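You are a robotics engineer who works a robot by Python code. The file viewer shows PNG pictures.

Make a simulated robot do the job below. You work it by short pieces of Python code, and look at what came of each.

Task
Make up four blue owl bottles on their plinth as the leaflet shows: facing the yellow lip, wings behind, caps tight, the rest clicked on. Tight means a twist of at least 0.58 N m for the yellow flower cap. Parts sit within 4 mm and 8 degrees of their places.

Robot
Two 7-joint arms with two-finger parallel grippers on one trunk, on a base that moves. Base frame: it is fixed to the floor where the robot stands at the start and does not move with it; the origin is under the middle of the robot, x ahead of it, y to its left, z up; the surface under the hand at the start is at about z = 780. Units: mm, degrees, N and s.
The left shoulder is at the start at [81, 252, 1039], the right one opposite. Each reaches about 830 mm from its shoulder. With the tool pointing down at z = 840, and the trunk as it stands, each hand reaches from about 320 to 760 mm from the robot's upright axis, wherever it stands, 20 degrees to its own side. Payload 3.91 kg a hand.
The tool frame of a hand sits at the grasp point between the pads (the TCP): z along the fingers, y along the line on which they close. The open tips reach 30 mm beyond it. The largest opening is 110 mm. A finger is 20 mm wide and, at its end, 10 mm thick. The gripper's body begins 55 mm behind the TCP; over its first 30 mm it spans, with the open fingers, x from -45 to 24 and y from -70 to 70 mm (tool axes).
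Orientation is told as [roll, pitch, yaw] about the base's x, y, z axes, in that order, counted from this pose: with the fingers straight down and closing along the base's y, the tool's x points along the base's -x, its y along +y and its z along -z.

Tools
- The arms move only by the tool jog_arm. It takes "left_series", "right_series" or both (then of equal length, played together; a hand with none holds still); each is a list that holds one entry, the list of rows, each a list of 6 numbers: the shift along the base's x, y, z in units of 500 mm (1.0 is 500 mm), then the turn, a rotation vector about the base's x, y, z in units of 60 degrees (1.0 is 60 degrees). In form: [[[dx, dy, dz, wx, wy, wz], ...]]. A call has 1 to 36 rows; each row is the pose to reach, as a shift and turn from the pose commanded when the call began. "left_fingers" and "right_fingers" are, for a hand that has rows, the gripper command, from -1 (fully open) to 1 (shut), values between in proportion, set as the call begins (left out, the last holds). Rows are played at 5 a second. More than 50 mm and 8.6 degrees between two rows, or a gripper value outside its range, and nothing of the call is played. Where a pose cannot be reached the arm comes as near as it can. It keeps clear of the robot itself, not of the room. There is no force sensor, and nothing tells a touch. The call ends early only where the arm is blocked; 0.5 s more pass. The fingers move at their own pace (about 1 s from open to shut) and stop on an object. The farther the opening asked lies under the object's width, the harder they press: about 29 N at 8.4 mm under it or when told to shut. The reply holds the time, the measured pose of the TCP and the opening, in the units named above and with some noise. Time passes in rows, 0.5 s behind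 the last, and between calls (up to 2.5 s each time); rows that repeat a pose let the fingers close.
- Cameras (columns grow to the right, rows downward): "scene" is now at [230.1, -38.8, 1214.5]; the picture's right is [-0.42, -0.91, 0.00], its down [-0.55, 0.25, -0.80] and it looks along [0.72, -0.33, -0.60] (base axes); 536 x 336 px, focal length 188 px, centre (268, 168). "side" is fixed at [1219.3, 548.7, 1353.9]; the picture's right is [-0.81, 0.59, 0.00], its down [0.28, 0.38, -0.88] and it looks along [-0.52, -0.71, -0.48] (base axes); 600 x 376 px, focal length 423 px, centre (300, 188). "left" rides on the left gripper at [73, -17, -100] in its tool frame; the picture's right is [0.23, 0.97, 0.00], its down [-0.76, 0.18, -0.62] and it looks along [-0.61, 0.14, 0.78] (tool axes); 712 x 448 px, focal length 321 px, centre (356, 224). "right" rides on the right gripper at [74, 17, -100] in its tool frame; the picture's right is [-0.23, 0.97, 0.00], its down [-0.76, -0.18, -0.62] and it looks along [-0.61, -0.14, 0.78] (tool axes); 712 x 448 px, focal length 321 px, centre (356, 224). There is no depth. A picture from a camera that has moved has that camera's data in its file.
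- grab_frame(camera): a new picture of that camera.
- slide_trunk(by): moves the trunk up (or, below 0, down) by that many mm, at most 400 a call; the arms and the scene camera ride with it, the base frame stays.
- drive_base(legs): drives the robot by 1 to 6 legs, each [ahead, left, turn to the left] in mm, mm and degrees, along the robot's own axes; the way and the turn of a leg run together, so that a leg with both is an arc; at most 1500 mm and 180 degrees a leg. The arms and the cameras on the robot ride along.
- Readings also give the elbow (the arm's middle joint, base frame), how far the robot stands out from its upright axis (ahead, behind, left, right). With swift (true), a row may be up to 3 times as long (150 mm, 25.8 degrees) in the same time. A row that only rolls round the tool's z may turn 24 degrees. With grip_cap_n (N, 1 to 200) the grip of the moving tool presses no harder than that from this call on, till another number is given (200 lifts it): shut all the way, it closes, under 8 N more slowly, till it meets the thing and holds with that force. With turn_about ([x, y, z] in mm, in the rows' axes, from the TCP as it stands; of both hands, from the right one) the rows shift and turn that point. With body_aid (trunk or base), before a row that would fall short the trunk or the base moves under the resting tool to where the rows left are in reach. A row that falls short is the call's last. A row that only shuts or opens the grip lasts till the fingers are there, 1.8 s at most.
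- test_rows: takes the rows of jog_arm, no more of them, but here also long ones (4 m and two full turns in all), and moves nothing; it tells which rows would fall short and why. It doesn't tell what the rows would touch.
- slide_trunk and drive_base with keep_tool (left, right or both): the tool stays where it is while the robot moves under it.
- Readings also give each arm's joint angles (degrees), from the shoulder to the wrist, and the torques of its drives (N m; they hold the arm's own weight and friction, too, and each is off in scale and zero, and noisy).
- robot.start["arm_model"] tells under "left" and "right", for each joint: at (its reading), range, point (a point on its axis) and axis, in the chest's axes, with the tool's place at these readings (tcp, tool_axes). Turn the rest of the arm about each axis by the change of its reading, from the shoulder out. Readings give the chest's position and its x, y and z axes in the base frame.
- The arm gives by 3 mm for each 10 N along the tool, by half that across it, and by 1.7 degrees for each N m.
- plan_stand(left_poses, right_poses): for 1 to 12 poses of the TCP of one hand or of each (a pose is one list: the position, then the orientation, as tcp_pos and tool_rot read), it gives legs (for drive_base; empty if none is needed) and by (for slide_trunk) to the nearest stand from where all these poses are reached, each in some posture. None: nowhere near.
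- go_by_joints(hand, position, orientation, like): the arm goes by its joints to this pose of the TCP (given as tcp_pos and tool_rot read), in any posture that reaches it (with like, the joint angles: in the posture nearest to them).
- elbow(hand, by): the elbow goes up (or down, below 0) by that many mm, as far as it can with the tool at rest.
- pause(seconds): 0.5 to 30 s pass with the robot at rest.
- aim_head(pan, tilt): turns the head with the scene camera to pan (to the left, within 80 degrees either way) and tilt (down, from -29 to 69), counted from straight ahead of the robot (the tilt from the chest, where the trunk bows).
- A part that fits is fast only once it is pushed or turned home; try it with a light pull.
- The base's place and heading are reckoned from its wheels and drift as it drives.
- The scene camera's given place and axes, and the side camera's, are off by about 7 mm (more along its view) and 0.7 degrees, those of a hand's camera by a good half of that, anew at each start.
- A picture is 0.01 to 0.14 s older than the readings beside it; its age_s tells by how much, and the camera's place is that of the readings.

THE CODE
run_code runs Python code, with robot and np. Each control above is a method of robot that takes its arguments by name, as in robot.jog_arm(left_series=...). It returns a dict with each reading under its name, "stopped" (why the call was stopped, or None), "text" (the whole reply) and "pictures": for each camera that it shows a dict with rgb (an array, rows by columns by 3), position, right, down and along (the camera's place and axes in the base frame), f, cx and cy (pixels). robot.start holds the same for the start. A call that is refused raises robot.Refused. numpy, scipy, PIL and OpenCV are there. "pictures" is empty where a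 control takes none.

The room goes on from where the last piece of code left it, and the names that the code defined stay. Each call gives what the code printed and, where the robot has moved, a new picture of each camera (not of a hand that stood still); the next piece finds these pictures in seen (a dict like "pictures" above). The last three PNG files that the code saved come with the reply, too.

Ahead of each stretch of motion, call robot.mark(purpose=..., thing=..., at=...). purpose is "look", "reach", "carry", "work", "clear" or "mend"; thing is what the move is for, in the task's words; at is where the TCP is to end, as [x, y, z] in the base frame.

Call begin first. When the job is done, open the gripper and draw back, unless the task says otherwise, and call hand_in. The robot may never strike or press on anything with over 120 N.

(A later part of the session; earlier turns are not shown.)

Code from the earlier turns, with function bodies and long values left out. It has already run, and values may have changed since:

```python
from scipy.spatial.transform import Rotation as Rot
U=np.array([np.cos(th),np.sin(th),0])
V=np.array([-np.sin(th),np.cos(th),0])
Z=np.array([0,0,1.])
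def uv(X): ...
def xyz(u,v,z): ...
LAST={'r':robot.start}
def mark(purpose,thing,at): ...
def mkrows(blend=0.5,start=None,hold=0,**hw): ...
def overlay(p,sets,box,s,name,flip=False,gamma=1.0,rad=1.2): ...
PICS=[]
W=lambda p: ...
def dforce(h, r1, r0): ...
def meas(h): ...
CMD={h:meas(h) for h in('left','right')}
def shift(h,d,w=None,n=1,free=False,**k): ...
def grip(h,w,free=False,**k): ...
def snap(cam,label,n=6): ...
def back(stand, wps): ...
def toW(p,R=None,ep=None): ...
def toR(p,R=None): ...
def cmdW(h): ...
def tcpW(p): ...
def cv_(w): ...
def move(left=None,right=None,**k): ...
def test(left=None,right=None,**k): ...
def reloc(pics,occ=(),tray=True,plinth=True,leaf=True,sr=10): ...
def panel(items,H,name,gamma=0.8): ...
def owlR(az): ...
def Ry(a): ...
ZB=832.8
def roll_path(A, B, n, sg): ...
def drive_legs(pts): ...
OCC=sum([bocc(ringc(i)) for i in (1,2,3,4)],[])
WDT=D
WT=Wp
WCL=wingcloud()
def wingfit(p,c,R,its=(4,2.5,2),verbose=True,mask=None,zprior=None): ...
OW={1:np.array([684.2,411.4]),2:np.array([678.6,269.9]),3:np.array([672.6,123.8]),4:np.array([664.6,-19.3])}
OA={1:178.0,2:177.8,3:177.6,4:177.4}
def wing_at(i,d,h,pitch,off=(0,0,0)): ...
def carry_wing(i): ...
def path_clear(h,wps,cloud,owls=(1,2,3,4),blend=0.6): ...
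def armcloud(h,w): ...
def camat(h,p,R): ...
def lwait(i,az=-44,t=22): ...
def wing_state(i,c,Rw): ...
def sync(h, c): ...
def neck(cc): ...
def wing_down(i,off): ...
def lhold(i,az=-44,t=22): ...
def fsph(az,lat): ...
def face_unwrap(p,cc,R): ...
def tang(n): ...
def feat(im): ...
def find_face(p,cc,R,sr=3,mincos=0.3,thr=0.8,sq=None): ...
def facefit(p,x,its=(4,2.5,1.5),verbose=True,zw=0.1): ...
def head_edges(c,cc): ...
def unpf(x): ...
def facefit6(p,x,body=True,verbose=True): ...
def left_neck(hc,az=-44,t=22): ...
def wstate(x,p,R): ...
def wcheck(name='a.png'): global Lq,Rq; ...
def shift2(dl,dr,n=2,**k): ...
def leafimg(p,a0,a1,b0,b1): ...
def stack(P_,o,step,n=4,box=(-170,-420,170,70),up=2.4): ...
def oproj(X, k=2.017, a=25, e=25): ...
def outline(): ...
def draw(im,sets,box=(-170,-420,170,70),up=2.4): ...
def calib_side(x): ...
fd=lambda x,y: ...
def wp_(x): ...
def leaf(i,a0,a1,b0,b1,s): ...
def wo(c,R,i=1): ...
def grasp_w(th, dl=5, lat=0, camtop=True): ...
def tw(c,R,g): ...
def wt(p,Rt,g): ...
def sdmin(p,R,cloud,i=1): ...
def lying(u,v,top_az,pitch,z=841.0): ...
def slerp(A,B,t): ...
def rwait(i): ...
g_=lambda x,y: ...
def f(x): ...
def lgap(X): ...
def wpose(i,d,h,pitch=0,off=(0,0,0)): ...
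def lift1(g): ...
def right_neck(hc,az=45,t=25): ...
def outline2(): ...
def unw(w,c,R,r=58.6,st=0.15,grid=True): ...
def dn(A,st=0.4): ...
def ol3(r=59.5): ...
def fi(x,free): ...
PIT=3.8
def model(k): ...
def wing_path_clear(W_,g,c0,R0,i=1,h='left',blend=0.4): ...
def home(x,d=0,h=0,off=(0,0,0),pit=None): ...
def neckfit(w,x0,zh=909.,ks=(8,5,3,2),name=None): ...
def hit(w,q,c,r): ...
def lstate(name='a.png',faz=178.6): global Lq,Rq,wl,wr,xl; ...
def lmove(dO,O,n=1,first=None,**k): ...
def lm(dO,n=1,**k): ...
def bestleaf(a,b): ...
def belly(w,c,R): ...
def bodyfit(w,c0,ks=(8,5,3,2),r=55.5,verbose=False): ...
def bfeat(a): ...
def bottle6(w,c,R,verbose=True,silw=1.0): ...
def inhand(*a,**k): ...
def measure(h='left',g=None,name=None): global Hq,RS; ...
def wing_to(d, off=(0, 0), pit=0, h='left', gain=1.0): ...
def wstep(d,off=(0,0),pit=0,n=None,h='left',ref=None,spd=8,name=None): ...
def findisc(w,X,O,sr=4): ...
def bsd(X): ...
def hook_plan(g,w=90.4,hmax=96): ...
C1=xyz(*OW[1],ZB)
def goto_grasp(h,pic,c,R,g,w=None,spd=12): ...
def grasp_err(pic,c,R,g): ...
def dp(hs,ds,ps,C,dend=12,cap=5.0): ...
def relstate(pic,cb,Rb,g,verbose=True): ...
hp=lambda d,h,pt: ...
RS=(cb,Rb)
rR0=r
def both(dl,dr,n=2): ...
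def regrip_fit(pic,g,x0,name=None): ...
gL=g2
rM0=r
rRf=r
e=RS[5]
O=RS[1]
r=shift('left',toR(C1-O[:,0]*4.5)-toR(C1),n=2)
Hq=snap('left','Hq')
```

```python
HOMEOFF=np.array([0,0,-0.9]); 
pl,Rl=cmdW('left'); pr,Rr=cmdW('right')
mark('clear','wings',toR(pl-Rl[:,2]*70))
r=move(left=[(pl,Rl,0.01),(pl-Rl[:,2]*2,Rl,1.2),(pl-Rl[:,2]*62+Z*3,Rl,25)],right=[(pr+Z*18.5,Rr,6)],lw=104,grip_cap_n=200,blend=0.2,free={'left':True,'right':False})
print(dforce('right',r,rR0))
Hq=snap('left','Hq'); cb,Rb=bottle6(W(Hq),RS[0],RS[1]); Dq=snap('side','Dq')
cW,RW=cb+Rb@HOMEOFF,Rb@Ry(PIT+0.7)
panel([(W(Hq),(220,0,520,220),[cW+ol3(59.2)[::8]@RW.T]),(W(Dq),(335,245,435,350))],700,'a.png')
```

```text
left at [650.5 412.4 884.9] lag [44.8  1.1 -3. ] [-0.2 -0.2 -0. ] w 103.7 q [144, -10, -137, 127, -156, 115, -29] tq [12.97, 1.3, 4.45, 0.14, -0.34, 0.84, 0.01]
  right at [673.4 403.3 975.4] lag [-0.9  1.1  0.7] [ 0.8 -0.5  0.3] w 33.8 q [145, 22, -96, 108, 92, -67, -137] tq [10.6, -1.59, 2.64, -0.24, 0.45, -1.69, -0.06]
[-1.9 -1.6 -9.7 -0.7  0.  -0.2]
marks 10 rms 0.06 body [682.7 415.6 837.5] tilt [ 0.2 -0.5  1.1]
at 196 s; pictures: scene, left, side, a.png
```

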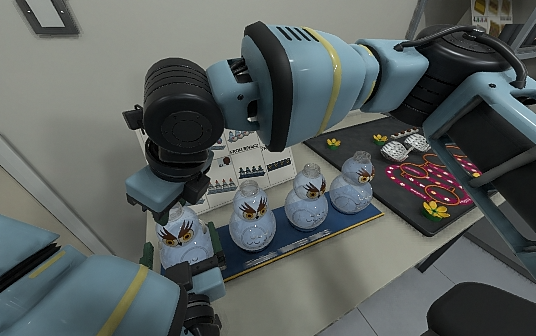

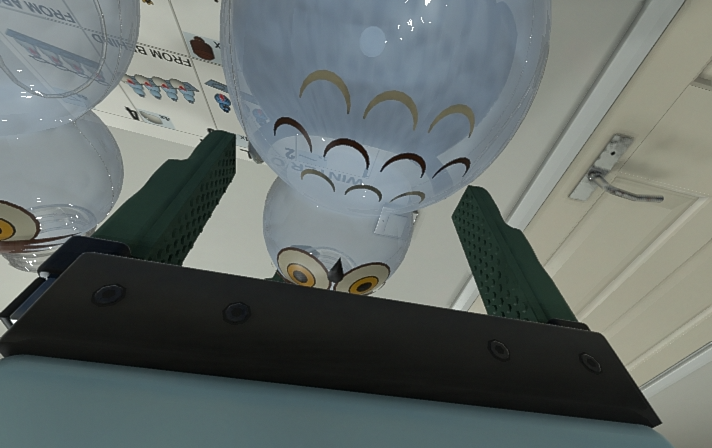

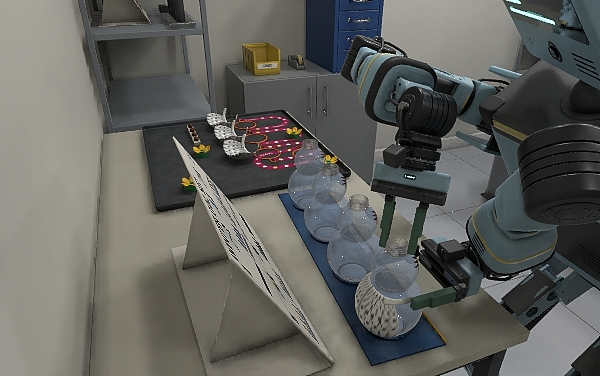

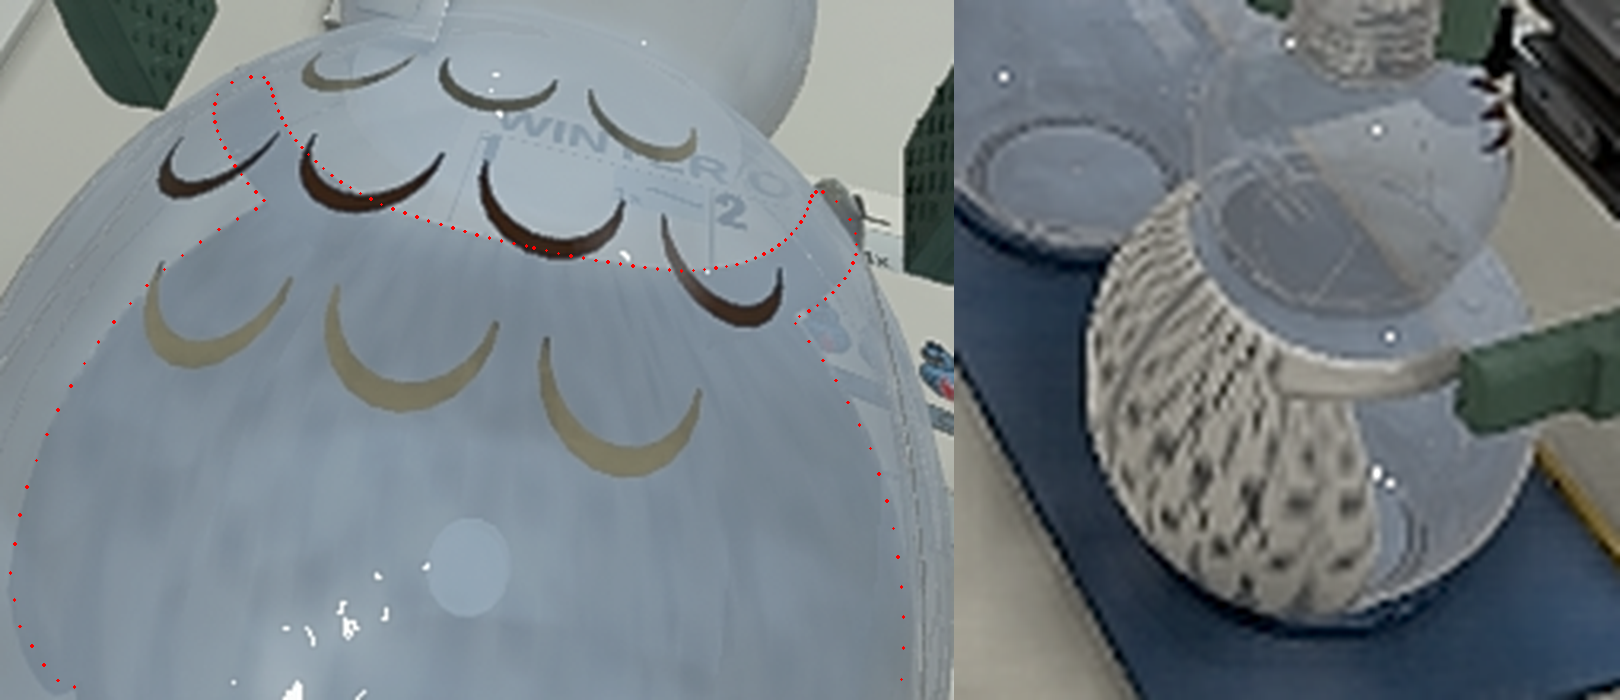

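```python
print(r['text'][:400])
CMD['right']=meas('right'); r=shift('right',[0,0,6]); CMD['right']=meas('right'); CMD['left']=meas('left'); print(dforce('right',r,rR0))
g16=grasp_w(4,16,6.5,camtop=False)
def carry_wing(i,p,R,gC,cb,Rb,sg,hend=62):
    hp=lambda d,h,pt:(cb+Rb@np.array([-d,0,h]),Rb@Ry(pt))
    top=tw(*hp(20,178,-6),gC); Rs,ro=roll_path(R,top[1],5,sg); dv=OW[i][1]-411.4
    P_=[xyz(715,-190+dv,965),xyz(700,-50+dv,1055),xyz(690,130+dv,1085),xyz(680,300+dv,1085),top[0]]
    return [(p+R[:,2]*-45,R,30)]+[(a,b,44,8.2) for a,b in zip(P_,Rs)]+[tw(*hp(27,115,1.8),gC)+(30,),tw(*hp(27,hend,1.8),gC)+(22,)]
i=2; st=(130,255,0); a=tw(*WT[i],g16); pre=(a[0]-a[1][:,2]*62,a[1]); cb2,Rb2=xyz(*OW[i],ZB),owlR(OA[i])
pr,Rr=cmdW('right')
for sg in (1,-1):
    seq=[pre,a]+carry_wing(i,*a,g16,cb2,Rb2,sg)+[tw(cb2,Rb2@Ry(PIT),g16),tw(cb2+Rb2[:,0]*60,Rb2@Ry(PIT),g16)]
    test(right=[(pr+Z*60,Rr,150,25)]+[w[:2]+(200,22) for w in back(st,seq)],blend=0.1)
```

```text
time: 195.9
left_tcp_pos: [739.3, 216.9, 884.9]
left_tool_rot: [8.2, -88.7, -25.3]
left_gripper_width: 103.7
left_joint angles: [144.0, -10.2, -136.7, 127.1, -156.2, 114.7, -28.9]
left_joint torques: [12.97, 1.3, 4.45, 0.14, -0.34, 0.84, 0.01]
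left_elbow: [707.1, 383.2, 1134.2]
left hand out of reach, approached as far as the arm can: row 3 (row 3: the arm would meet the robot's body; short by 6.0
  right at [673.  402.6 975.4] lag [-0.4 -0.7 -6. ] [-0.3  0.4 -0. ] w 33.8 q [145, 22, -95, 108, 93, -67, -137] tq [13.94, -0.48, 5.74, -1.85, 0.23, -1.16, 0.03]
[-0.5 -1.6 -1.  -0.7  0.5 -0.1]
16 rows: right hand would fall short: row 3, 4, 5, 6, 15, 16 (row 3: joint 7 at its end (1 is at the shoulder); short by 73.0 mm and 2.0 degrees; the last pose is in reach with the trunk moved by 100.0 mm; with body_aid the robot looks for a place from which the rows are in reach)
15 rows: right hand would fall short: row 3, 4, 5, 6, 7, 8, 9, 10, 11, 12, 13, 14, 15 (row 3: joint 7 at its end (1 is at the shoulder); short by 59.0 mm and 2.0 degrees; the last pose is in reach with the trunk moved by 100.0 mm; with body_aid the robot looks for a place from which the rows are in reach)
at 196 s; pictures: scene, side
```

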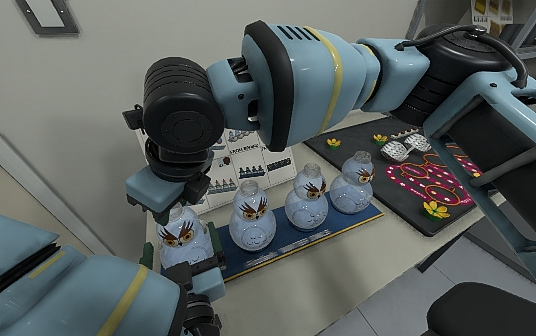

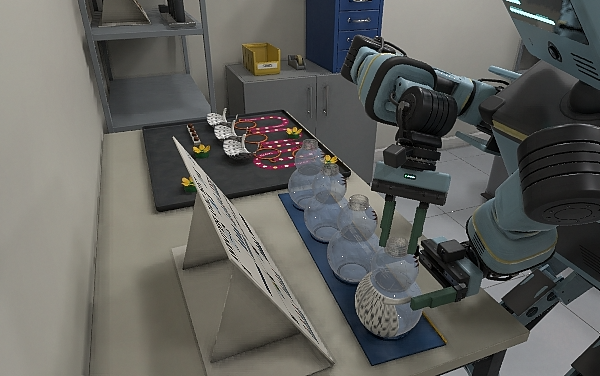

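```python
gR=grasp_w(4,10.5,6.5,camtop=True); print(gR[0])
hs,ds,ps,C=hook_plan(gR); HPR=dp(hs,ds,ps,C,dend=10.5); print(np.round(HPR[::2].T,1))
def carry_wing(i,p,R,gC,cb,Rb,sg=-1,hend=56):
    hp=lambda d,h,pt:(cb+Rb@np.array([-d,0,h]),Rb@Ry(pt))
    top=tw(*hp(12,178,-4),gC); Rs,ro=roll_path(R,top[1],5,sg); dv=OW[i][1]-411.4
    P_=[xyz(715,-190+dv,965),xyz(700,-50+dv,1055),xyz(690,130+dv,1085),xyz(680,300+dv,1085),top[0]]
    return [(p+R[:,2]*-45,R,30)]+[(a,b,44,8.2) for a,b in zip(P_,Rs)]+[tw(*hp(20,120,-2),gC)+(30,),tw(*hp(25,hend,-2),gC)+(22,)]
a=tw(*WT[i],gR); pre=(a[0]-a[1][:,2]*62,a[1]); preN=back(st,[pre])[0]
pr,Rr=cmdW('right')
for sg in (1,-1):
    Rs,ro=roll_path(Rr,preN[1],3,sg); print(ro)
    go=[(pr+Z*60,Rr),(xyz(690,250,1050),Rs[0]),(xyz(740,20,1030),Rs[1]),preN]
    seq=[a]+carry_wing(i,*a,gR,cb2,Rb2)+[tw(cb2,Rb2@Ry(PIT),gR),tw(cb2+Rb2[:,0]*50,Rb2@Ry(PIT),gR)]
    test(right=[w[:2]+(200,22) for w in go+back(st,seq)],blend=0.1)
```

```text
[19.   0.  46.3]
[[96.  90.  84.  78.  72.  66.  60.  54.  48.  42.  36.  30.  24.  18.  12.   6.   0. ]
 [28.5 28.5 28.5 28.5 28.5 28.5 28.5 28.5 28.5 28.5 28.5 27.  25.5 21.  18.  15.  10.5]
 [ 1.8  1.8  1.8  1.8  1.8  1.8  1.8  1.8  1.8  1.8 -0.2 -2.2 -2.2 -2.2  1.8  1.8  3.8]
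 [15.7 13.4 11.8 10.9 10.5 10.3 10.1  9.   6.8  5.3  5.3  5.3  4.9  5.1  5.4  5.7  1.2]]
202.00196836517773
20 rows: right hand would fall short: row 19, 20 (row 19: the arm would meet the other arm; short by 50.0 mm and 6.0 degrees; the last pose is in reach with the trunk moved by 100.0 mm; with body_aid the robot looks for a place from which the rows are in reach)
-157.99803163482227
18 rows: right hand would fall short: row 2, 3, 4, 5, 6, 7, 8, 9, 10, 11, 17, 18 (row 2: joint 7 at its end (1 is at the shoulder); short by 20.0 mm and 6.0 degrees; the last pose is in reach with the trunk moved by 100.0 mm; with body_aid the robot looks for a place from which the rows are in reach)
at 196 s; pictures: scene, side
```

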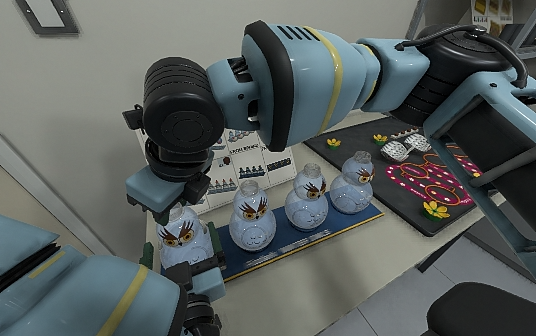

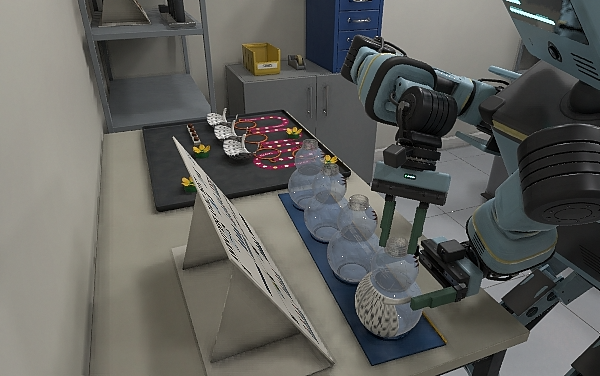

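```python
import inspect
from PIL import Image
ps=[snap(c,'ctx_'+c) for c in ['scene','side','left','right']]
ims=[Image.fromarray(np.clip(p['rgb'],0,255).astype(np.uint8)) for p in ps]
M=Image.new('RGB',(1424,900))
M.paste(ims[0].resize((712,446),Image.LANCZOS),(0,0));M.paste(ims[1].resize((712,446),Image.LANCZOS),(712,0));M.paste(ims[2],(0,450));M.paste(ims[3],(712,450))
M.save('/tmp/all.png')
print(len(PICS)); print([(i,p['label']) for i,p in enumerate(PICS) if i<40])
print(LAST['r']['text'])
```

```text
182
[(0, 'S0'), (1, 'R0'), (2, 'L0'), (3, 'D0'), (4, 'S1'), (5, 'R1'), (6, 'L1'), (7, 'L2'), (8, 'L3'), (9, 'R2'), (10, 'L4'), (11, 'S2'), (12, 'R3'), (13, 'R4'), (14, 'R5'), (15, 'S5'), (16, 'L5'), (17, 'R6'), (18, 'L6'), (19, 'S6'), (20, 'R7'), (21, 'L7'), (22, 'L8'), (23, 'R8'), (24, 'R9'), (25, 'R10'), (26, 'S10'), (27, 'L10'), (28, 'R11'), (29, 'R12'), (30, 'R13'), (31, 'S13'), (32, 'L13'), (33, 'R14'), (34, 'R15'), (35, 'S15'), (36, 'L15'), (37, 'Rg'), (38, 'R16'), (39, 'S16')]
time: 196.4
left_tcp_pos: [739.4, 217.8, 883.4]
left_tool_rot: [7.8, -88.6, -24.8]
left_gripper_width: 103.7
left_joint angles: [144.1, -10.2, -136.7, 127.2, -156.2, 114.7, -28.9]
left_joint torques: [12.55, 2.17, 3.68, 0.33, -0.49, 0.74, 0.16]
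left_elbow: [707.1, 383.2, 1134.2]
right_tcp_pos: [758.0, 201.4, 975.1]
right_tool_rot: [-0.1, 25.4, -150.8]
right_gripper_width: 33.8
right_joint angles: [144.9, 22.3, -95.4, 108.5, 92.6, -67.2, -136.8]
right_joint torques: [13.94, -0.48, 5.74, -1.85, 0.23, -1.16, 0.03]
right_elbow: [547.2, -116.1, 1152.8]
right joints allow a turn about the tool's z of: [310.0, -30.0]
trunk travel left (down, up): [-305.0, 209.0]
robot x, y, heading: [282.4, 329.0, -16.1]
stands out: [540.0, 315.0, 316.0, 409.0]
chest position: [344.5, 311.3, 1053.3]
chest axes: [[0.8006, -0.2348, -0.5514], [0.2813, 0.9596, -0.0002], [0.5291, -0.155, 0.8343]]
head pan, tilt: [-24.5, 37.2]
at 196 s; pictures: all.png
```

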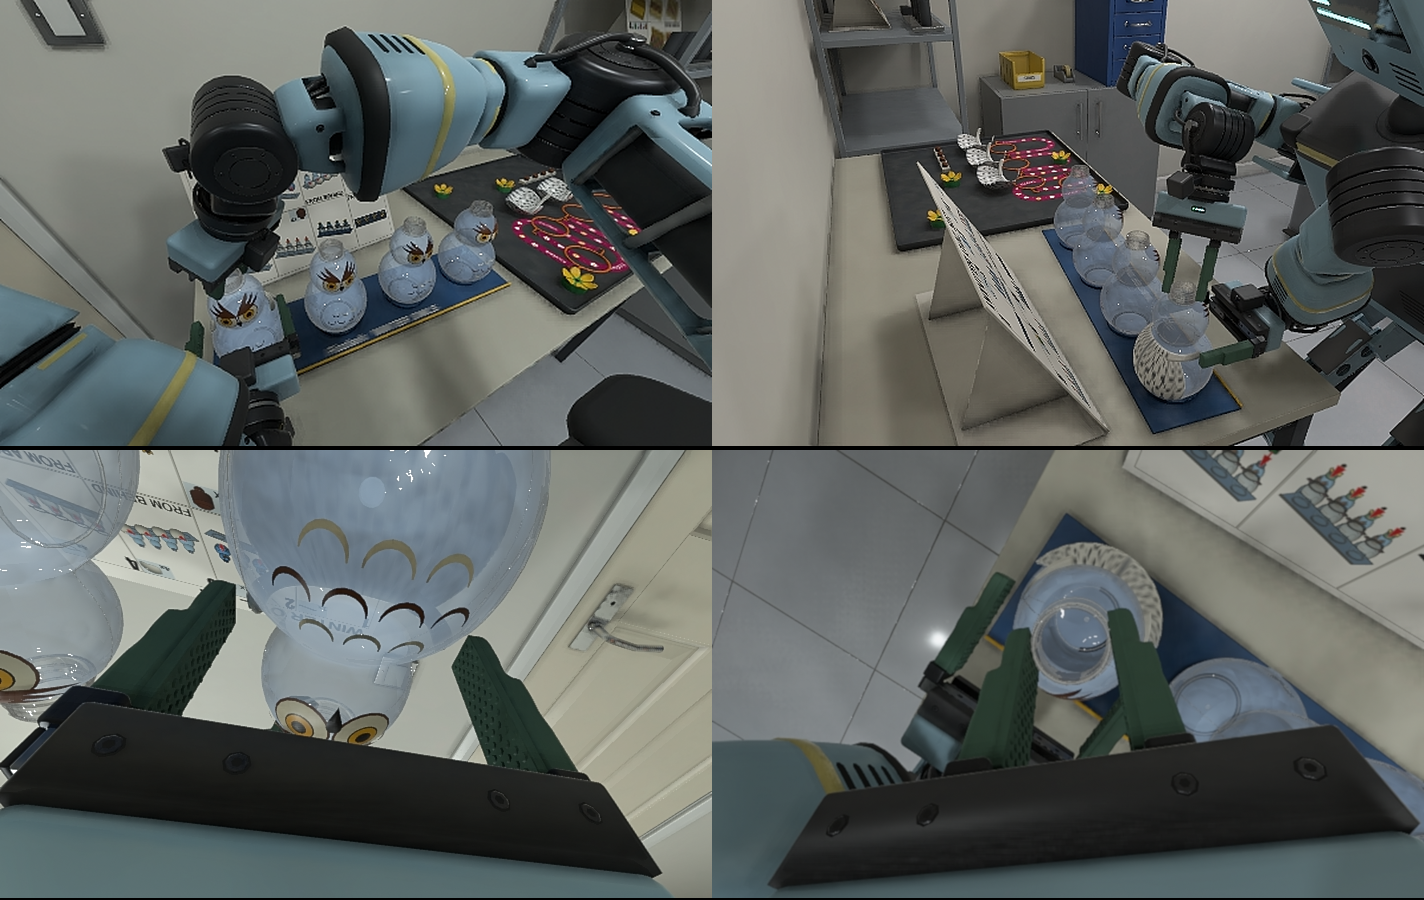

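```python
Image.fromarray(leaf(8,0,420,0,300,3.6)).save('/tmp/leaf.png')
```

```text
at 196 s; pictures: leaf.png
```

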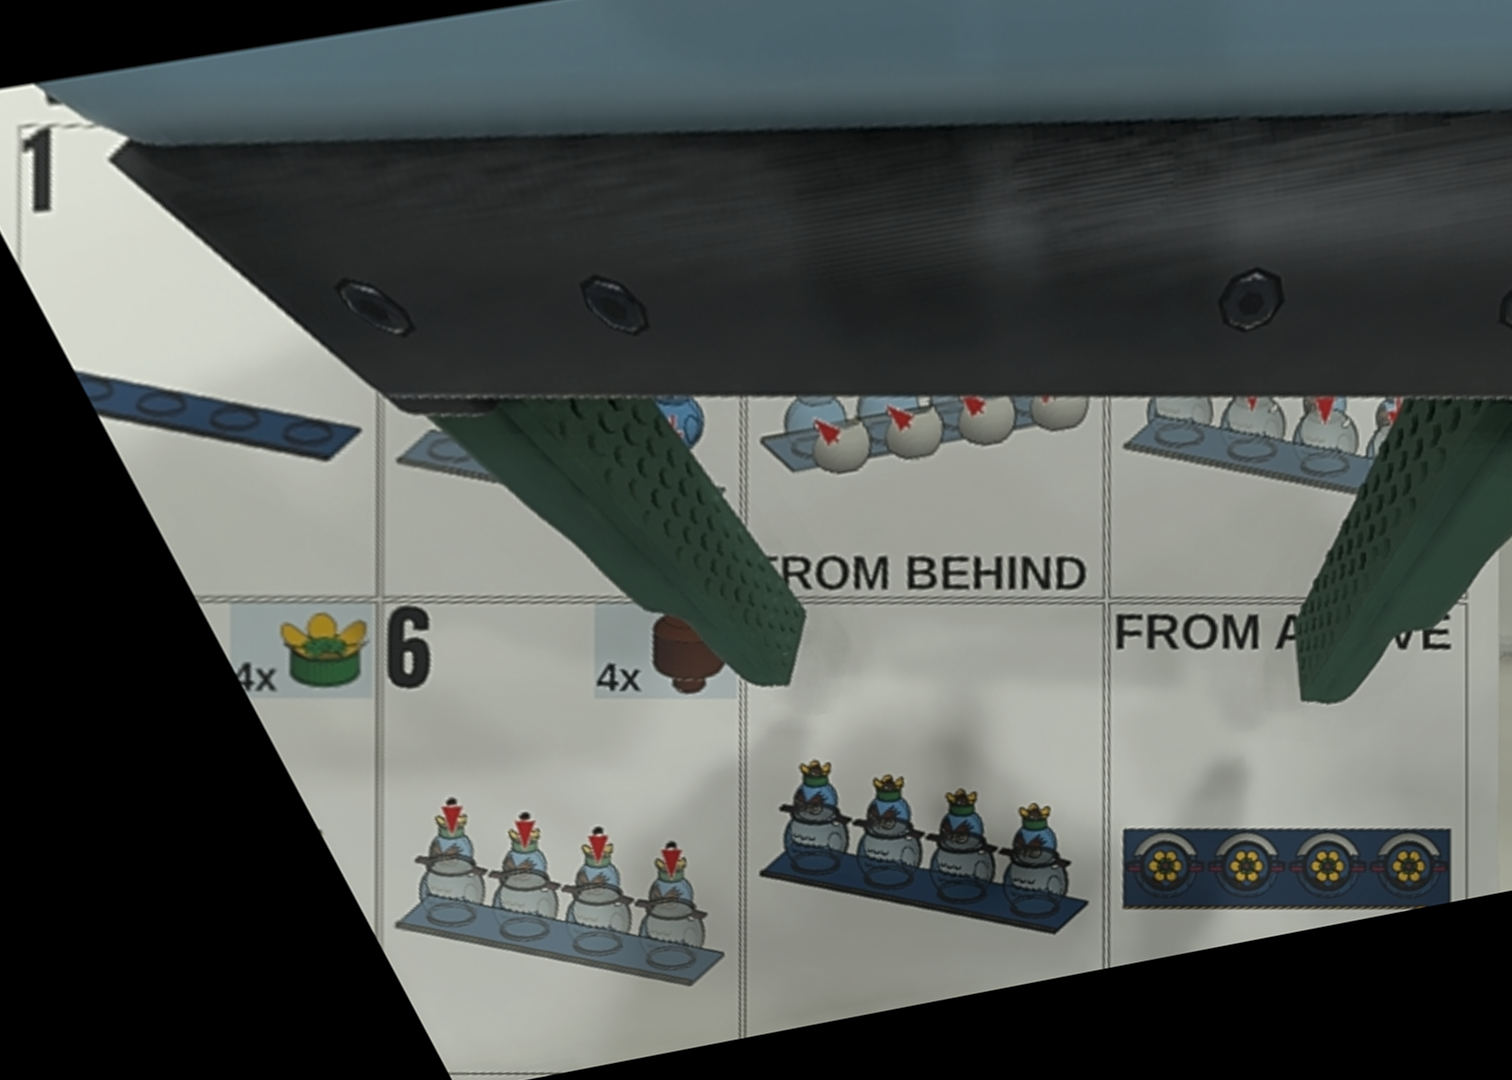

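```python
gR=grasp_w(4,10.5,6.5,camtop=True)
st=(130,255)
c2,R2=WT[2]; pg,Rg=tw(c2,R2,gR); pre=(pg-Rg[:,2]*62,Rg)
print('grasp',uv(pg),np.round(uv(Rg[:,2]),2),np.round(uv(Rg[:,0]),2))
preN=back(st,[pre])[0]; print(uv(preN[0]))
pr,Rr=cmdW('right'); pl,Rl=cmdW('left')
Rs,ro=roll_path(Rr,preN[1],3,+1); print(ro)
go=[(pr+Z*60,Rr,30),(xyz(690,250,1050),Rs[0]),(xyz(740,20,1030),Rs[1]),preN]
test(right=go)
lw_=back(st,[lwait(2)])[0]; print(uv(lw_[0]),uv(pl))
```

```text
grasp [ 721.9 -375.3  848.9] [ 0.3  0.1 -0.9] [-0.9 -0.3 -0.3]
[ 748.6 -236.6  907.3]
202.00196836517773
31 rows: every row is in reach
[ 652.5  578.  1020. ] [648.6 417.1 884.1]
at 196 s; pictures: scene, side
```

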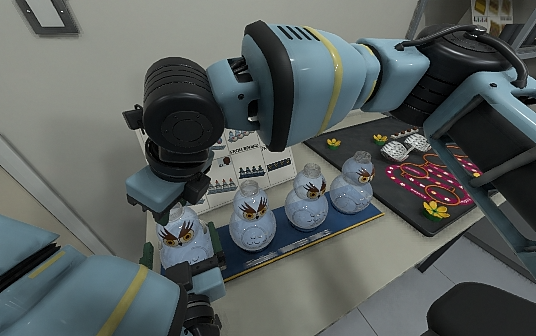

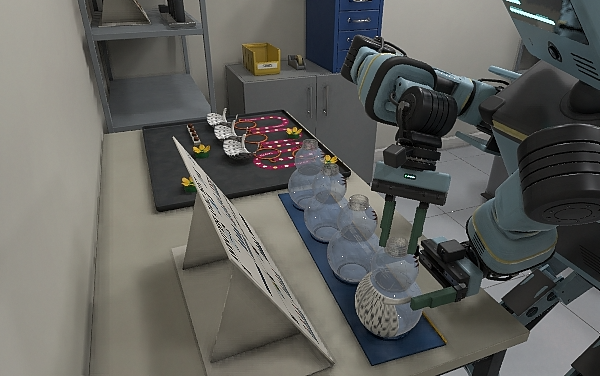

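```python
OW[1]=(682,414.5)
gl=[(pl+Z*45-U*4,slerp(Rl,lw_[1],0.10),15),(pl+Z*115+V*20-U*15,slerp(Rl,lw_[1],0.4),25),lw_]
test(left=gl,right=go)
path_clear('left',gl,armcloud('left',104)); path_clear('right',go,armcloud('right',100))
def rowposes(left=None,right=None,blend=0.5):
    rows=mkrows(left=cv_(left),right=cv_(right),blend=blend,start=CMD); out={}
    for k,v in rows.items():
        h=k.split('_')[0]; p,R=CMD[h]
        out[h]=[toW(p+np.array(a[:3])*500,Rot.from_rotvec(np.radians(np.array(a[3:])*60)).as_matrix()@R) for a in v[0]]
    return out
from scipy.spatial import cKDTree
def hh(left,right,wl=104,wr=100,blend=0.5):
    P=rowposes(left,right,blend); cl=armcloud('left',wl); cr=armcloud('right',wr)
    if left is None: P['left']=[cmdW('left')]*len(P['right'])
    if right is None: P['right']=[cmdW('right')]*len(P['left'])
    d=[cKDTree(a[0]+cl@a[1].T).query(b[0]+cr@b[1].T)[0].min() for a,b in zip(P['left'],P['right'])]
    print('hand-hand',np.round(d).astype(int).tolist())
hh(gl,go)
```

```text
31 rows: every row is in reach
clear owls 9 (at 0.00) leaflet 159 lowest 791
clear owls 11 (at 0.76) leaflet 143 lowest 873
hand-hand [42, 55, 72, 76, 78, 82, 87, 93, 93, 93, 97, 108, 126, 153, 184, 221, 256, 290, 322, 355, 389, 423, 456, 487, 520, 555, 591, 627, 662, 688, 694]
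at 196 s; pictures: scene, side
```

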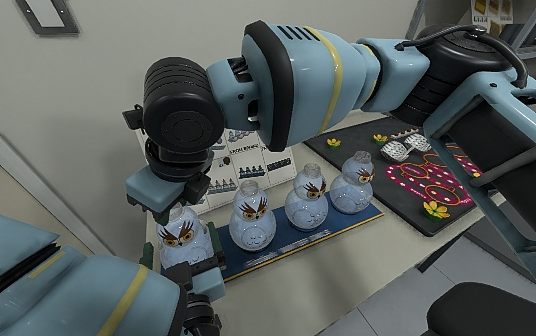

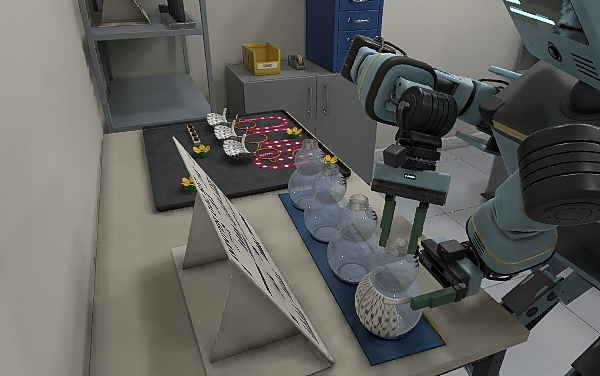

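```python
go=[(pr+Z*60,Rr,30),(xyz(695,240,1050),Rs[0]),(xyz(745,-50,1045),Rs[1]),preN]
test(left=gl,right=go); path_clear('right',go,armcloud('right',104)); hh(gl,go)
```

```text
31 rows: every row is in reach
clear owls 23 (at 0.00) leaflet 152 lowest 873
hand-hand [42, 55, 72, 76, 79, 83, 89, 95, 94, 95, 102, 116, 141, 174, 212, 255, 298, 340, 380, 420, 458, 487, 512, 535, 560, 586, 614, 642, 669, 690, 694]
at 196 s; pictures: scene, side
```

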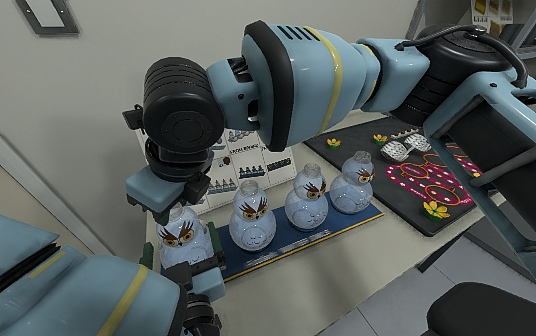

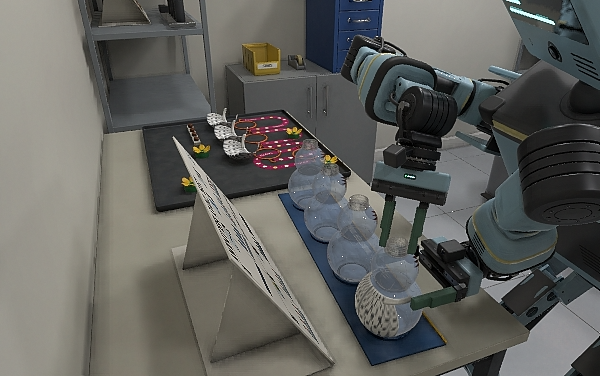

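```python
mark('clear','owl bottle 1',toR(pr))
grip('right',62)
mark('reach','wings for owl 2',toR(pre[0]))
r=move(left=gl,right=go,rw=104)
print(r['time'])
```

```text
right at [672.2 401.3 976.9] lag [-0.7 -1.3  1.5] [-0.5  0.1  0. ] w 62.0 q [145, 22, -96, 108, 93, -68, -137] tq [16.18, -0.4, 6.85, -2.32, -0.15, -0.04, -0.01]
  left at [ 653.9  571.3 1019. ] lag [-0.7 -1.9 -1. ] [ 0.1  0.2 -0.1] w 103.7 q [150, 53, -94, 120, -76, 77, -156] tq [12.44, -4.05, 7.22, -1.81, -0.1, -0.38, 0.07]
  right at [ 752.2 -240.8  907.8] lag [0.8 0.6 0.4] [ 0.3 -0.2 -0.1] w 103.7 q [135, 70, -99, 59, 101, -75, -33] tq [13.17, -4.05, 6.2, 0.95, 0.25, 0.02, 0.03]
204.1
at 204 s; pictures: scene, right, left, side
```

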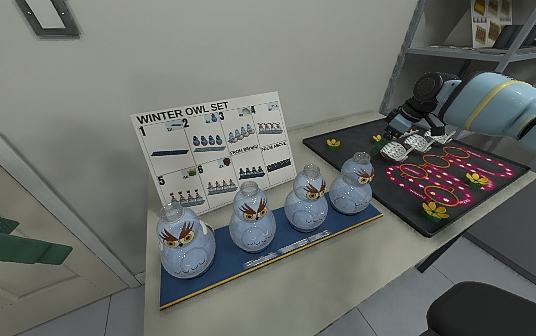

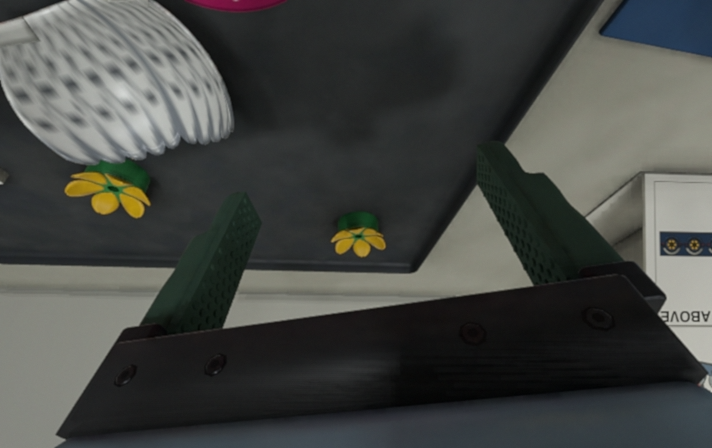

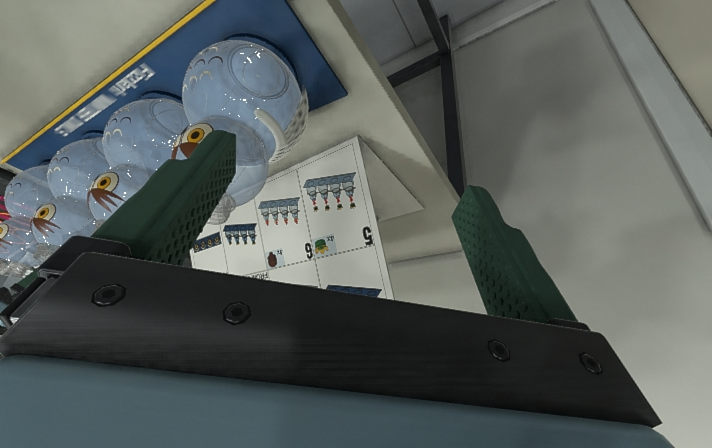

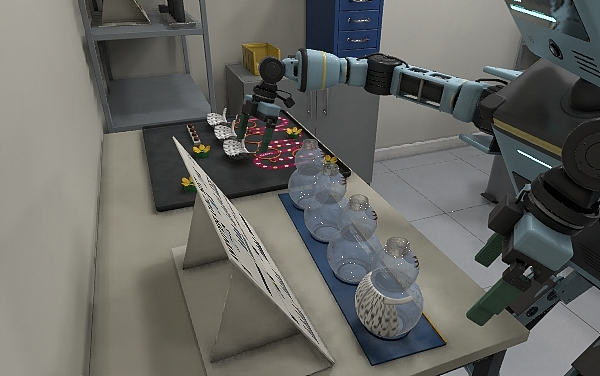

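```python
sA=snap('scene','S_w2a'); rA=snap('right','R_w2a'); lA=snap('left','L_w2a'); dA=snap('side','D_w2a')
print('wing top',(c2+WCL@R2.T)[:,2].max())
mark('reach','wings for owl 2',toR(pre[0]))
r=drive_legs([st])
sB=snap('scene','S_w2b'); rB=snap('right','R_w2b'); lB=snap('left','L_w2b')
print(OCC)
```

```text
wing top 846.0652282297557
base (array([129.4, 259.2]), np.float64(-0.24803073210605442)) stopped None
[(array([770.1, 207.9, 833. ]), 57), (array([770.1, 207.9, 909. ]), 39), (array([725.1,  71.6, 833. ]), 57), (array([725.1,  71.6, 909. ]), 39), (array([680.1, -64.8, 833. ]), 57), (array([680.1, -64.8, 909. ]), 39), (array([ 635.1, -201.2,  833. ]), 57), (array([ 635.1, -201.2,  909. ]), 39)]
at 206 s; pictures: scene, right, left, side
```

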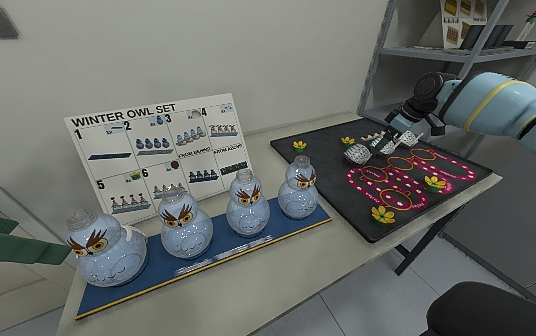

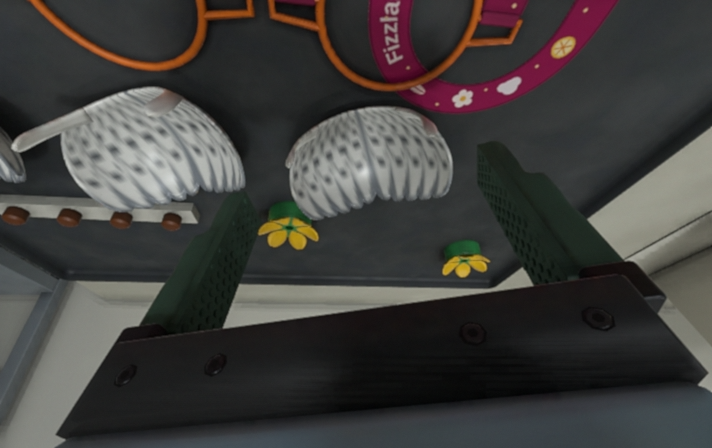

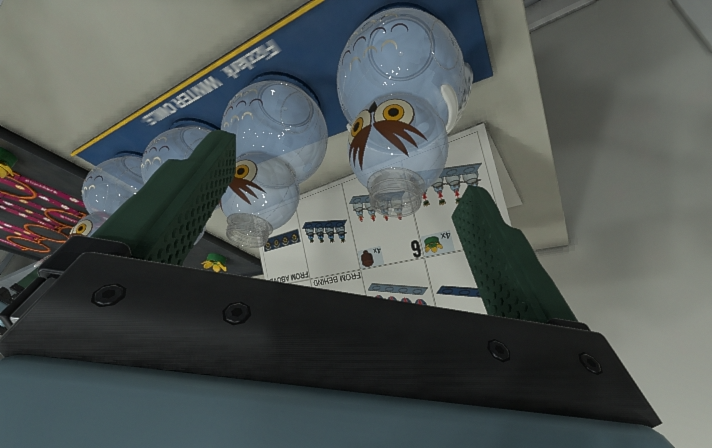

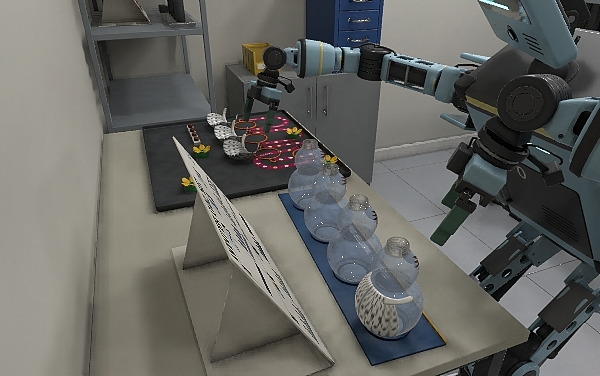

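```python
cams=reloc([sB,lB],occ=OCC)
c,R=wingfit(W(rB),*WT[2],its=(8,5,3,2))
print(uv(c),uv(WT[2][0]),np.round(np.degrees(Rot.from_matrix(WT[2][1].T@R).as_rotvec()),1))
overlay(W(rB),[c+np.array(list(WDT.values()))@R.T if isinstance(WDT,dict) else c+WDT@R.T, c+ol3()@R.T],(240,70,500,250),5,'/tmp/a.png',True)
print(uv(cmdW('right')[0]),uv(cmdW('left')[0]))
```

```text
S_w2b pts 157 0.15 edges 58 0.76 shift [-2.2 -0.8  0.3] [-0.0, -0.03, 0.19]
   L_w2b pts 75 0.2 edges 30 0.47 shift [2.2 0.8 0.8] [-0.05, 0.4, -0.07]
epoch 8 [0.21, 3.4, 0.01] base (array([131. , 257.1]), np.float64(-0.19012133182905205))
dots 20 rms px 0.13 sd [0.34, 0.32, 0.26, 0.24, 0.29, 0.36]
[ 770.5 -358.7  842.5] [ 768.6 -358.3  842.6] [-0.1  0.1  0.1]
[ 703.5 -378.6  908.3] [ 605.2  435.  1019.4]
at 206 s; pictures: a.png
```

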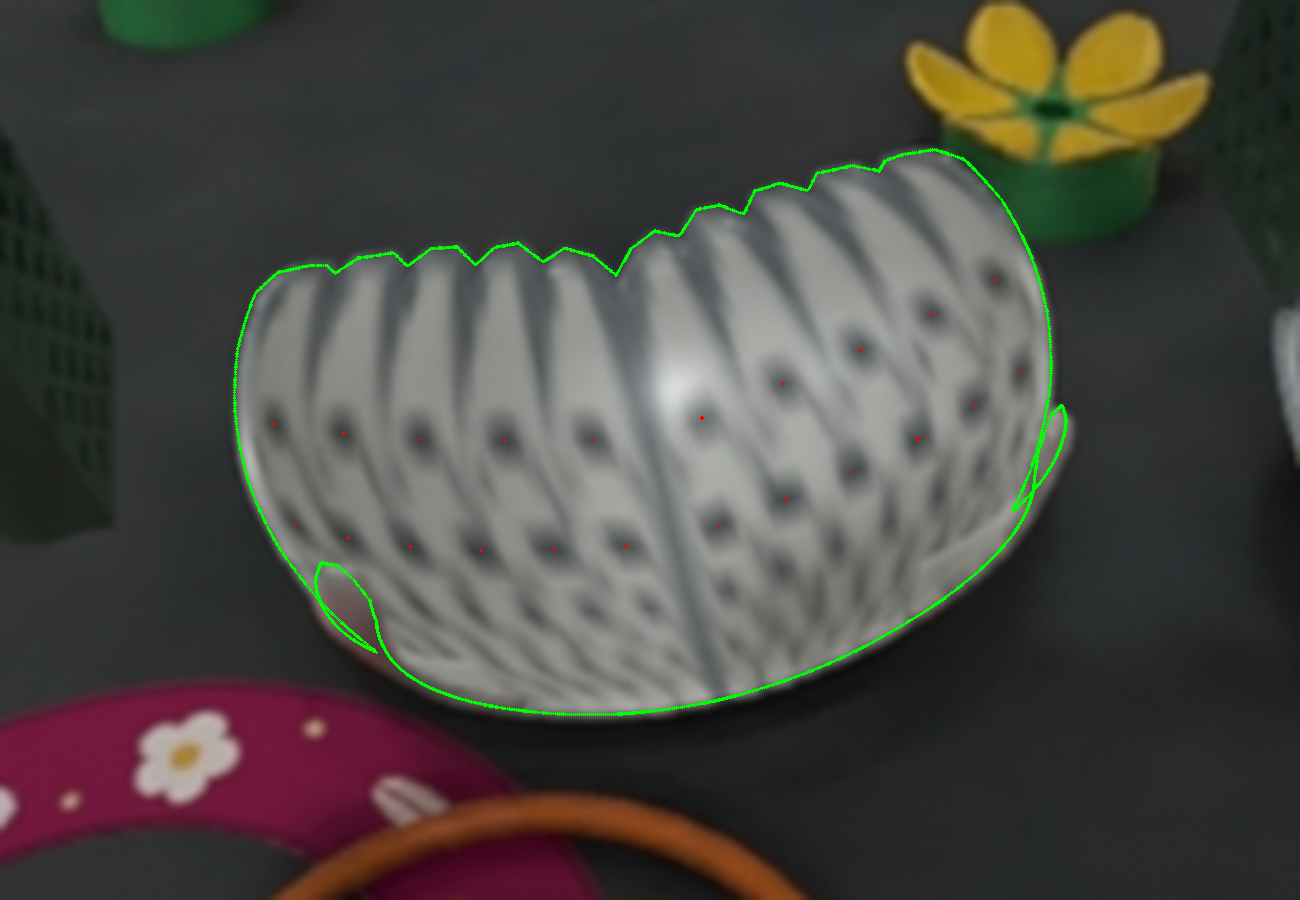

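```python
mark('reach','wings for owl 2',toR(tw(c,R,gR)[0]))
r=goto_grasp('right',rB,c,R,gR,spd=16)
rC=snap('right','R_w2c')
cC,RC,e=grasp_err(rC,c,R,gR)
```

```text
right at [ 723.5 -377.2  848.9] lag [-0.9  1.7  0.2] [ 0.1 -0.1  0.1] w 103.7 q [126, 66, -99, 54, 103, -68, -36] tq [13.63, -0.96, 5.58, 0.39, 0.13, 0.13, 0.06]
dots 19 rms px 0.14 sd [0.29, 0.3, 0.17, 0.27, 0.27, 0.32]
grasp error [-0.3  0.3 -0.3] [ 0.1 -0.1 -0.3]
at 208 s; pictures: scene, right, side
```

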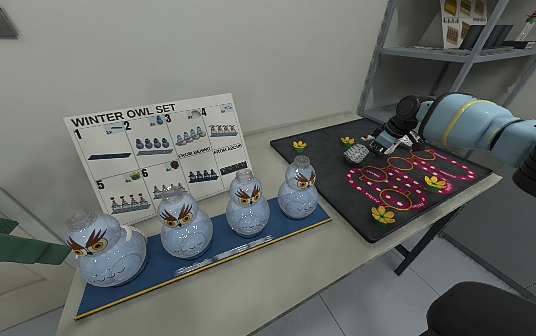

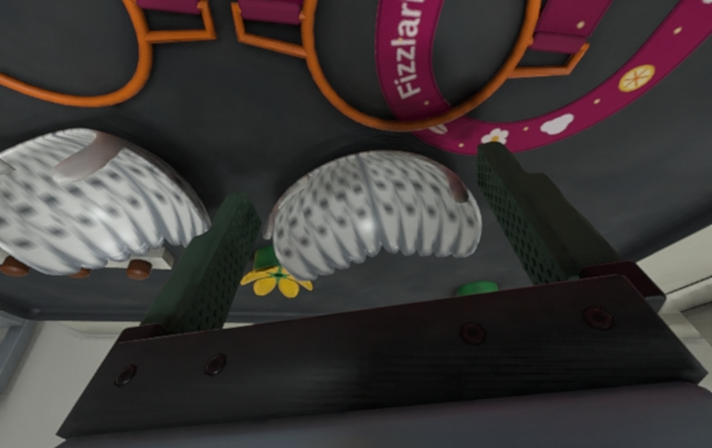

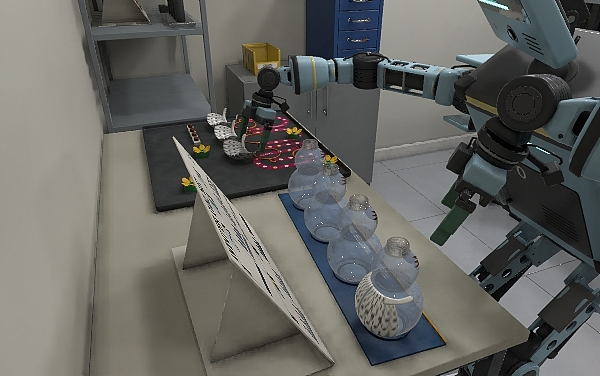

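```python
r=grip('right',68)
rD=snap('right','R_w2d')
cD,RD,e=grasp_err(rD,cC,RC,gR)
def hold_of(pic,c,R):
    p,Rt=tcpW(pic); return R.T@(p-c),R.T@Rt
gC=hold_of(rD,cD,RD)
# owl 2 from the pictures
for pic in (sB,lB):
    try:
        x=facefit6(W(pic),[*OW[2],909,OA[2]])
    except Exception as ex: print(pic['label'],ex)
print(OW,OA,HOMEOFF)
```

```text
right at [ 724.  -378.3  848.8] lag [-0.1 -0.  -0.1] [ 0.1 -0.  -0. ] w 90.2 q [126, 66, -99, 54, 103, -68, -36] tq [13.98, -2.59, 5.92, 0.37, 0.26, 0.05, 0.03]
dots 18 rms px 0.14 sd [0.32, 0.33, 0.19, 0.3, 0.31, 0.35]
grasp error [-0.4 -0.1  0.3] [-0.   0.  -0.2]
S_w2b 9 21 42 [677.  270.  909.9 178.1   0.1  -0.3] rms 0.32 sd [0.8 0.2 0.7 0.6 0.2 0.4]
L_w2b 5 15 30 [676.4 272.  910.  179.5  -1.   -0.4] rms 0.4 sd [0.7 0.6 0.7 0.8 0.2 0.3]
{1: (682, 414.5), 2: array([678.6, 269.9]), 3: array([672.6, 123.8]), 4: array([664.6, -19.3])} {1: 177.85, 2: 177.8, 3: 177.6, 4: 177.4} [ 0.   0.  -0.9]
at 209 s; pictures: scene, right, side
```

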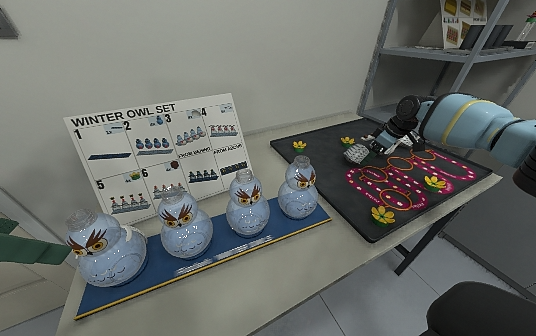

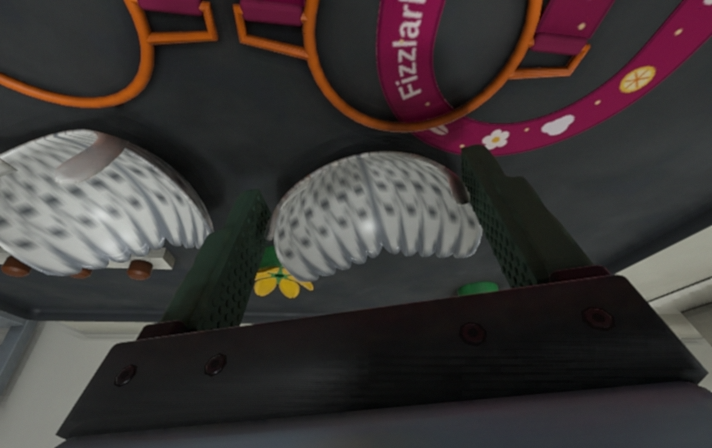

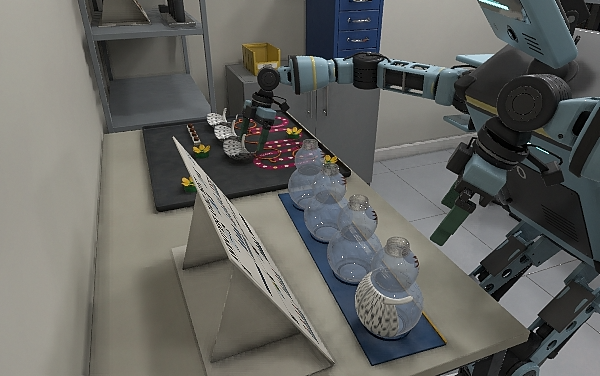

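```python
def carry_wing2(i,p,R,g,sg=-1,hend=56):
    cb=xyz(*OW[i],ZB); Rb=owlR(OA[i])
    hp=lambda d,h,pt:(cb+Rb@np.array([-d,0,h]),Rb@Ry(pt))
    top=tw(*hp(20,170,-2),g); Rs,ro=roll_path(R,top[1],5,sg); dv=OW[i][1]-411.4; print('roll',ro)
    P_=[xyz(715,-190+dv,965),xyz(700,-50+dv,1055),xyz(690,130+dv,1080),xyz(680,300+dv,1080),top[0]]
    return [(p+R[:,2]*-45,R,30)]+[(a,b,44,8.2) for a,b in zip(P_,Rs)]+[tw(*hp(28.5,110,1.8),g)+(30,),tw(*hp(28.5,hend,1.8),g)+(22,)]
p,Rt=cmdW('right')
WP=carry_wing2(2,p,Rt,gC)
test(right=WP,blend=0.6); path_clear('right',WP,armcloud('right',90)); hh(None,WP)
wc=(WCL-gC[0])@gC[1]
path_clear('right',WP,wc)
```

```text
roll -160.41151315173485
30 rows: every row is in reach
clear owls 10 (at 0.99) leaflet 151 lowest 814
hand-hand [694, 693, 687, 676, 666, 654, 639, 610, 580, 552, 525, 492, 455, 412, 365, 320, 274, 230, 188, 152, 123, 96, 72, 48, 34, 32, 32, 34, 43, 46]
clear owls 9 (at 0.99) leaflet 87 lowest 782
at 209 s; pictures: scene, side
```

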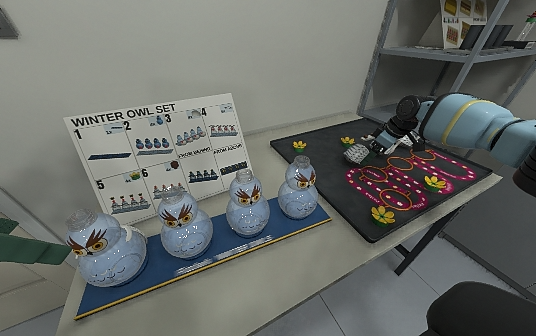

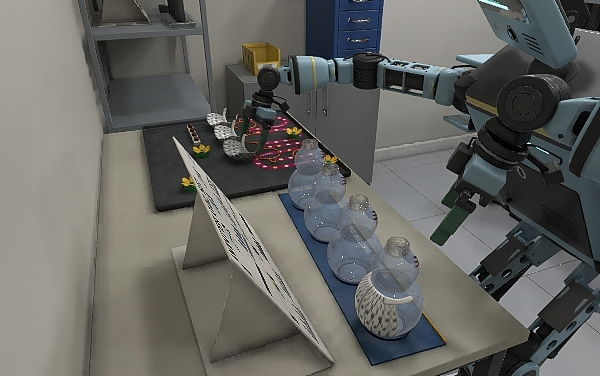

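```python
pl,Rl=cmdW('left')
mark('carry','wings for owl 2',toR(tw(*wpose(2,0,0,PIT),gC)[0]))
r=move(right=WP,left=[(pl+V*1.0,Rl)],lw=60,blend=0.6)
rE=snap('right','R_w2e'); lE=snap('left','L_w2e')
cE,RE,e=grasp_err(rE,*wt(*tcpW(rE),gC),gC)
xE=facefit6(W(rE),[*OW[2],909,OA[2]])
```

```text
left at [ 605.3  432.3 1018.9] lag [-0.7 -0.3 -0.5] [-0.  -0.1 -0.1] w 60.2 q [150, 53, -94, 120, -76, 77, -156] tq [11.76, -3.29, 6.89, -2.21, -0.11, -0.41, 0.05]
  right at [686.7 267.6 934.6] lag [-1.2  1.3 -0.3] [-0.2  0.   0.2] w 90.2 q [142, -2, -125, 112, 20, -102, -49] tq [15.75, 1.97, 5.67, -1.01, -0.87, -1.21, 0.05]
dots 7 rms px 0.55 sd [0.52, 0.85, 0.71, 0.69, 0.63, 0.86]
grasp error [ 1.3 -2.7 -1.8] [ 1.3  1.7 -1.5]
few features 0
Traceback (most recent call last):
  File "code189", line 6, in <module>
    xE=facefit6(W(rE),[*OW[2],909,OA[2]])
  File "code73", line 10, in facefit6
    s=least_squares(f,np.r_[x,0,0],loss='cauchy')
  File "code73", line 9, in f
    return np.r_[(proj(p,c+D@R.T)-q).ravel()/0.4,(raydist(p,he,c,np.array([1,1,.982]))-37.4)/0.4 if len(he) else [],(raydist(p,be,c-R[:,2]*76.2)-55.4)/0.6 if len(be) else [],y[4:]/5]
                           ~^~~~
ValueError: matmul: Input operand 1 has a mismatch in its core dimension 0, with gufunc signature (n?,k),(k,m?)->(n?,m?) (size 3 is different from 0)
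at 215 s; pictures: scene, right, left, side
```

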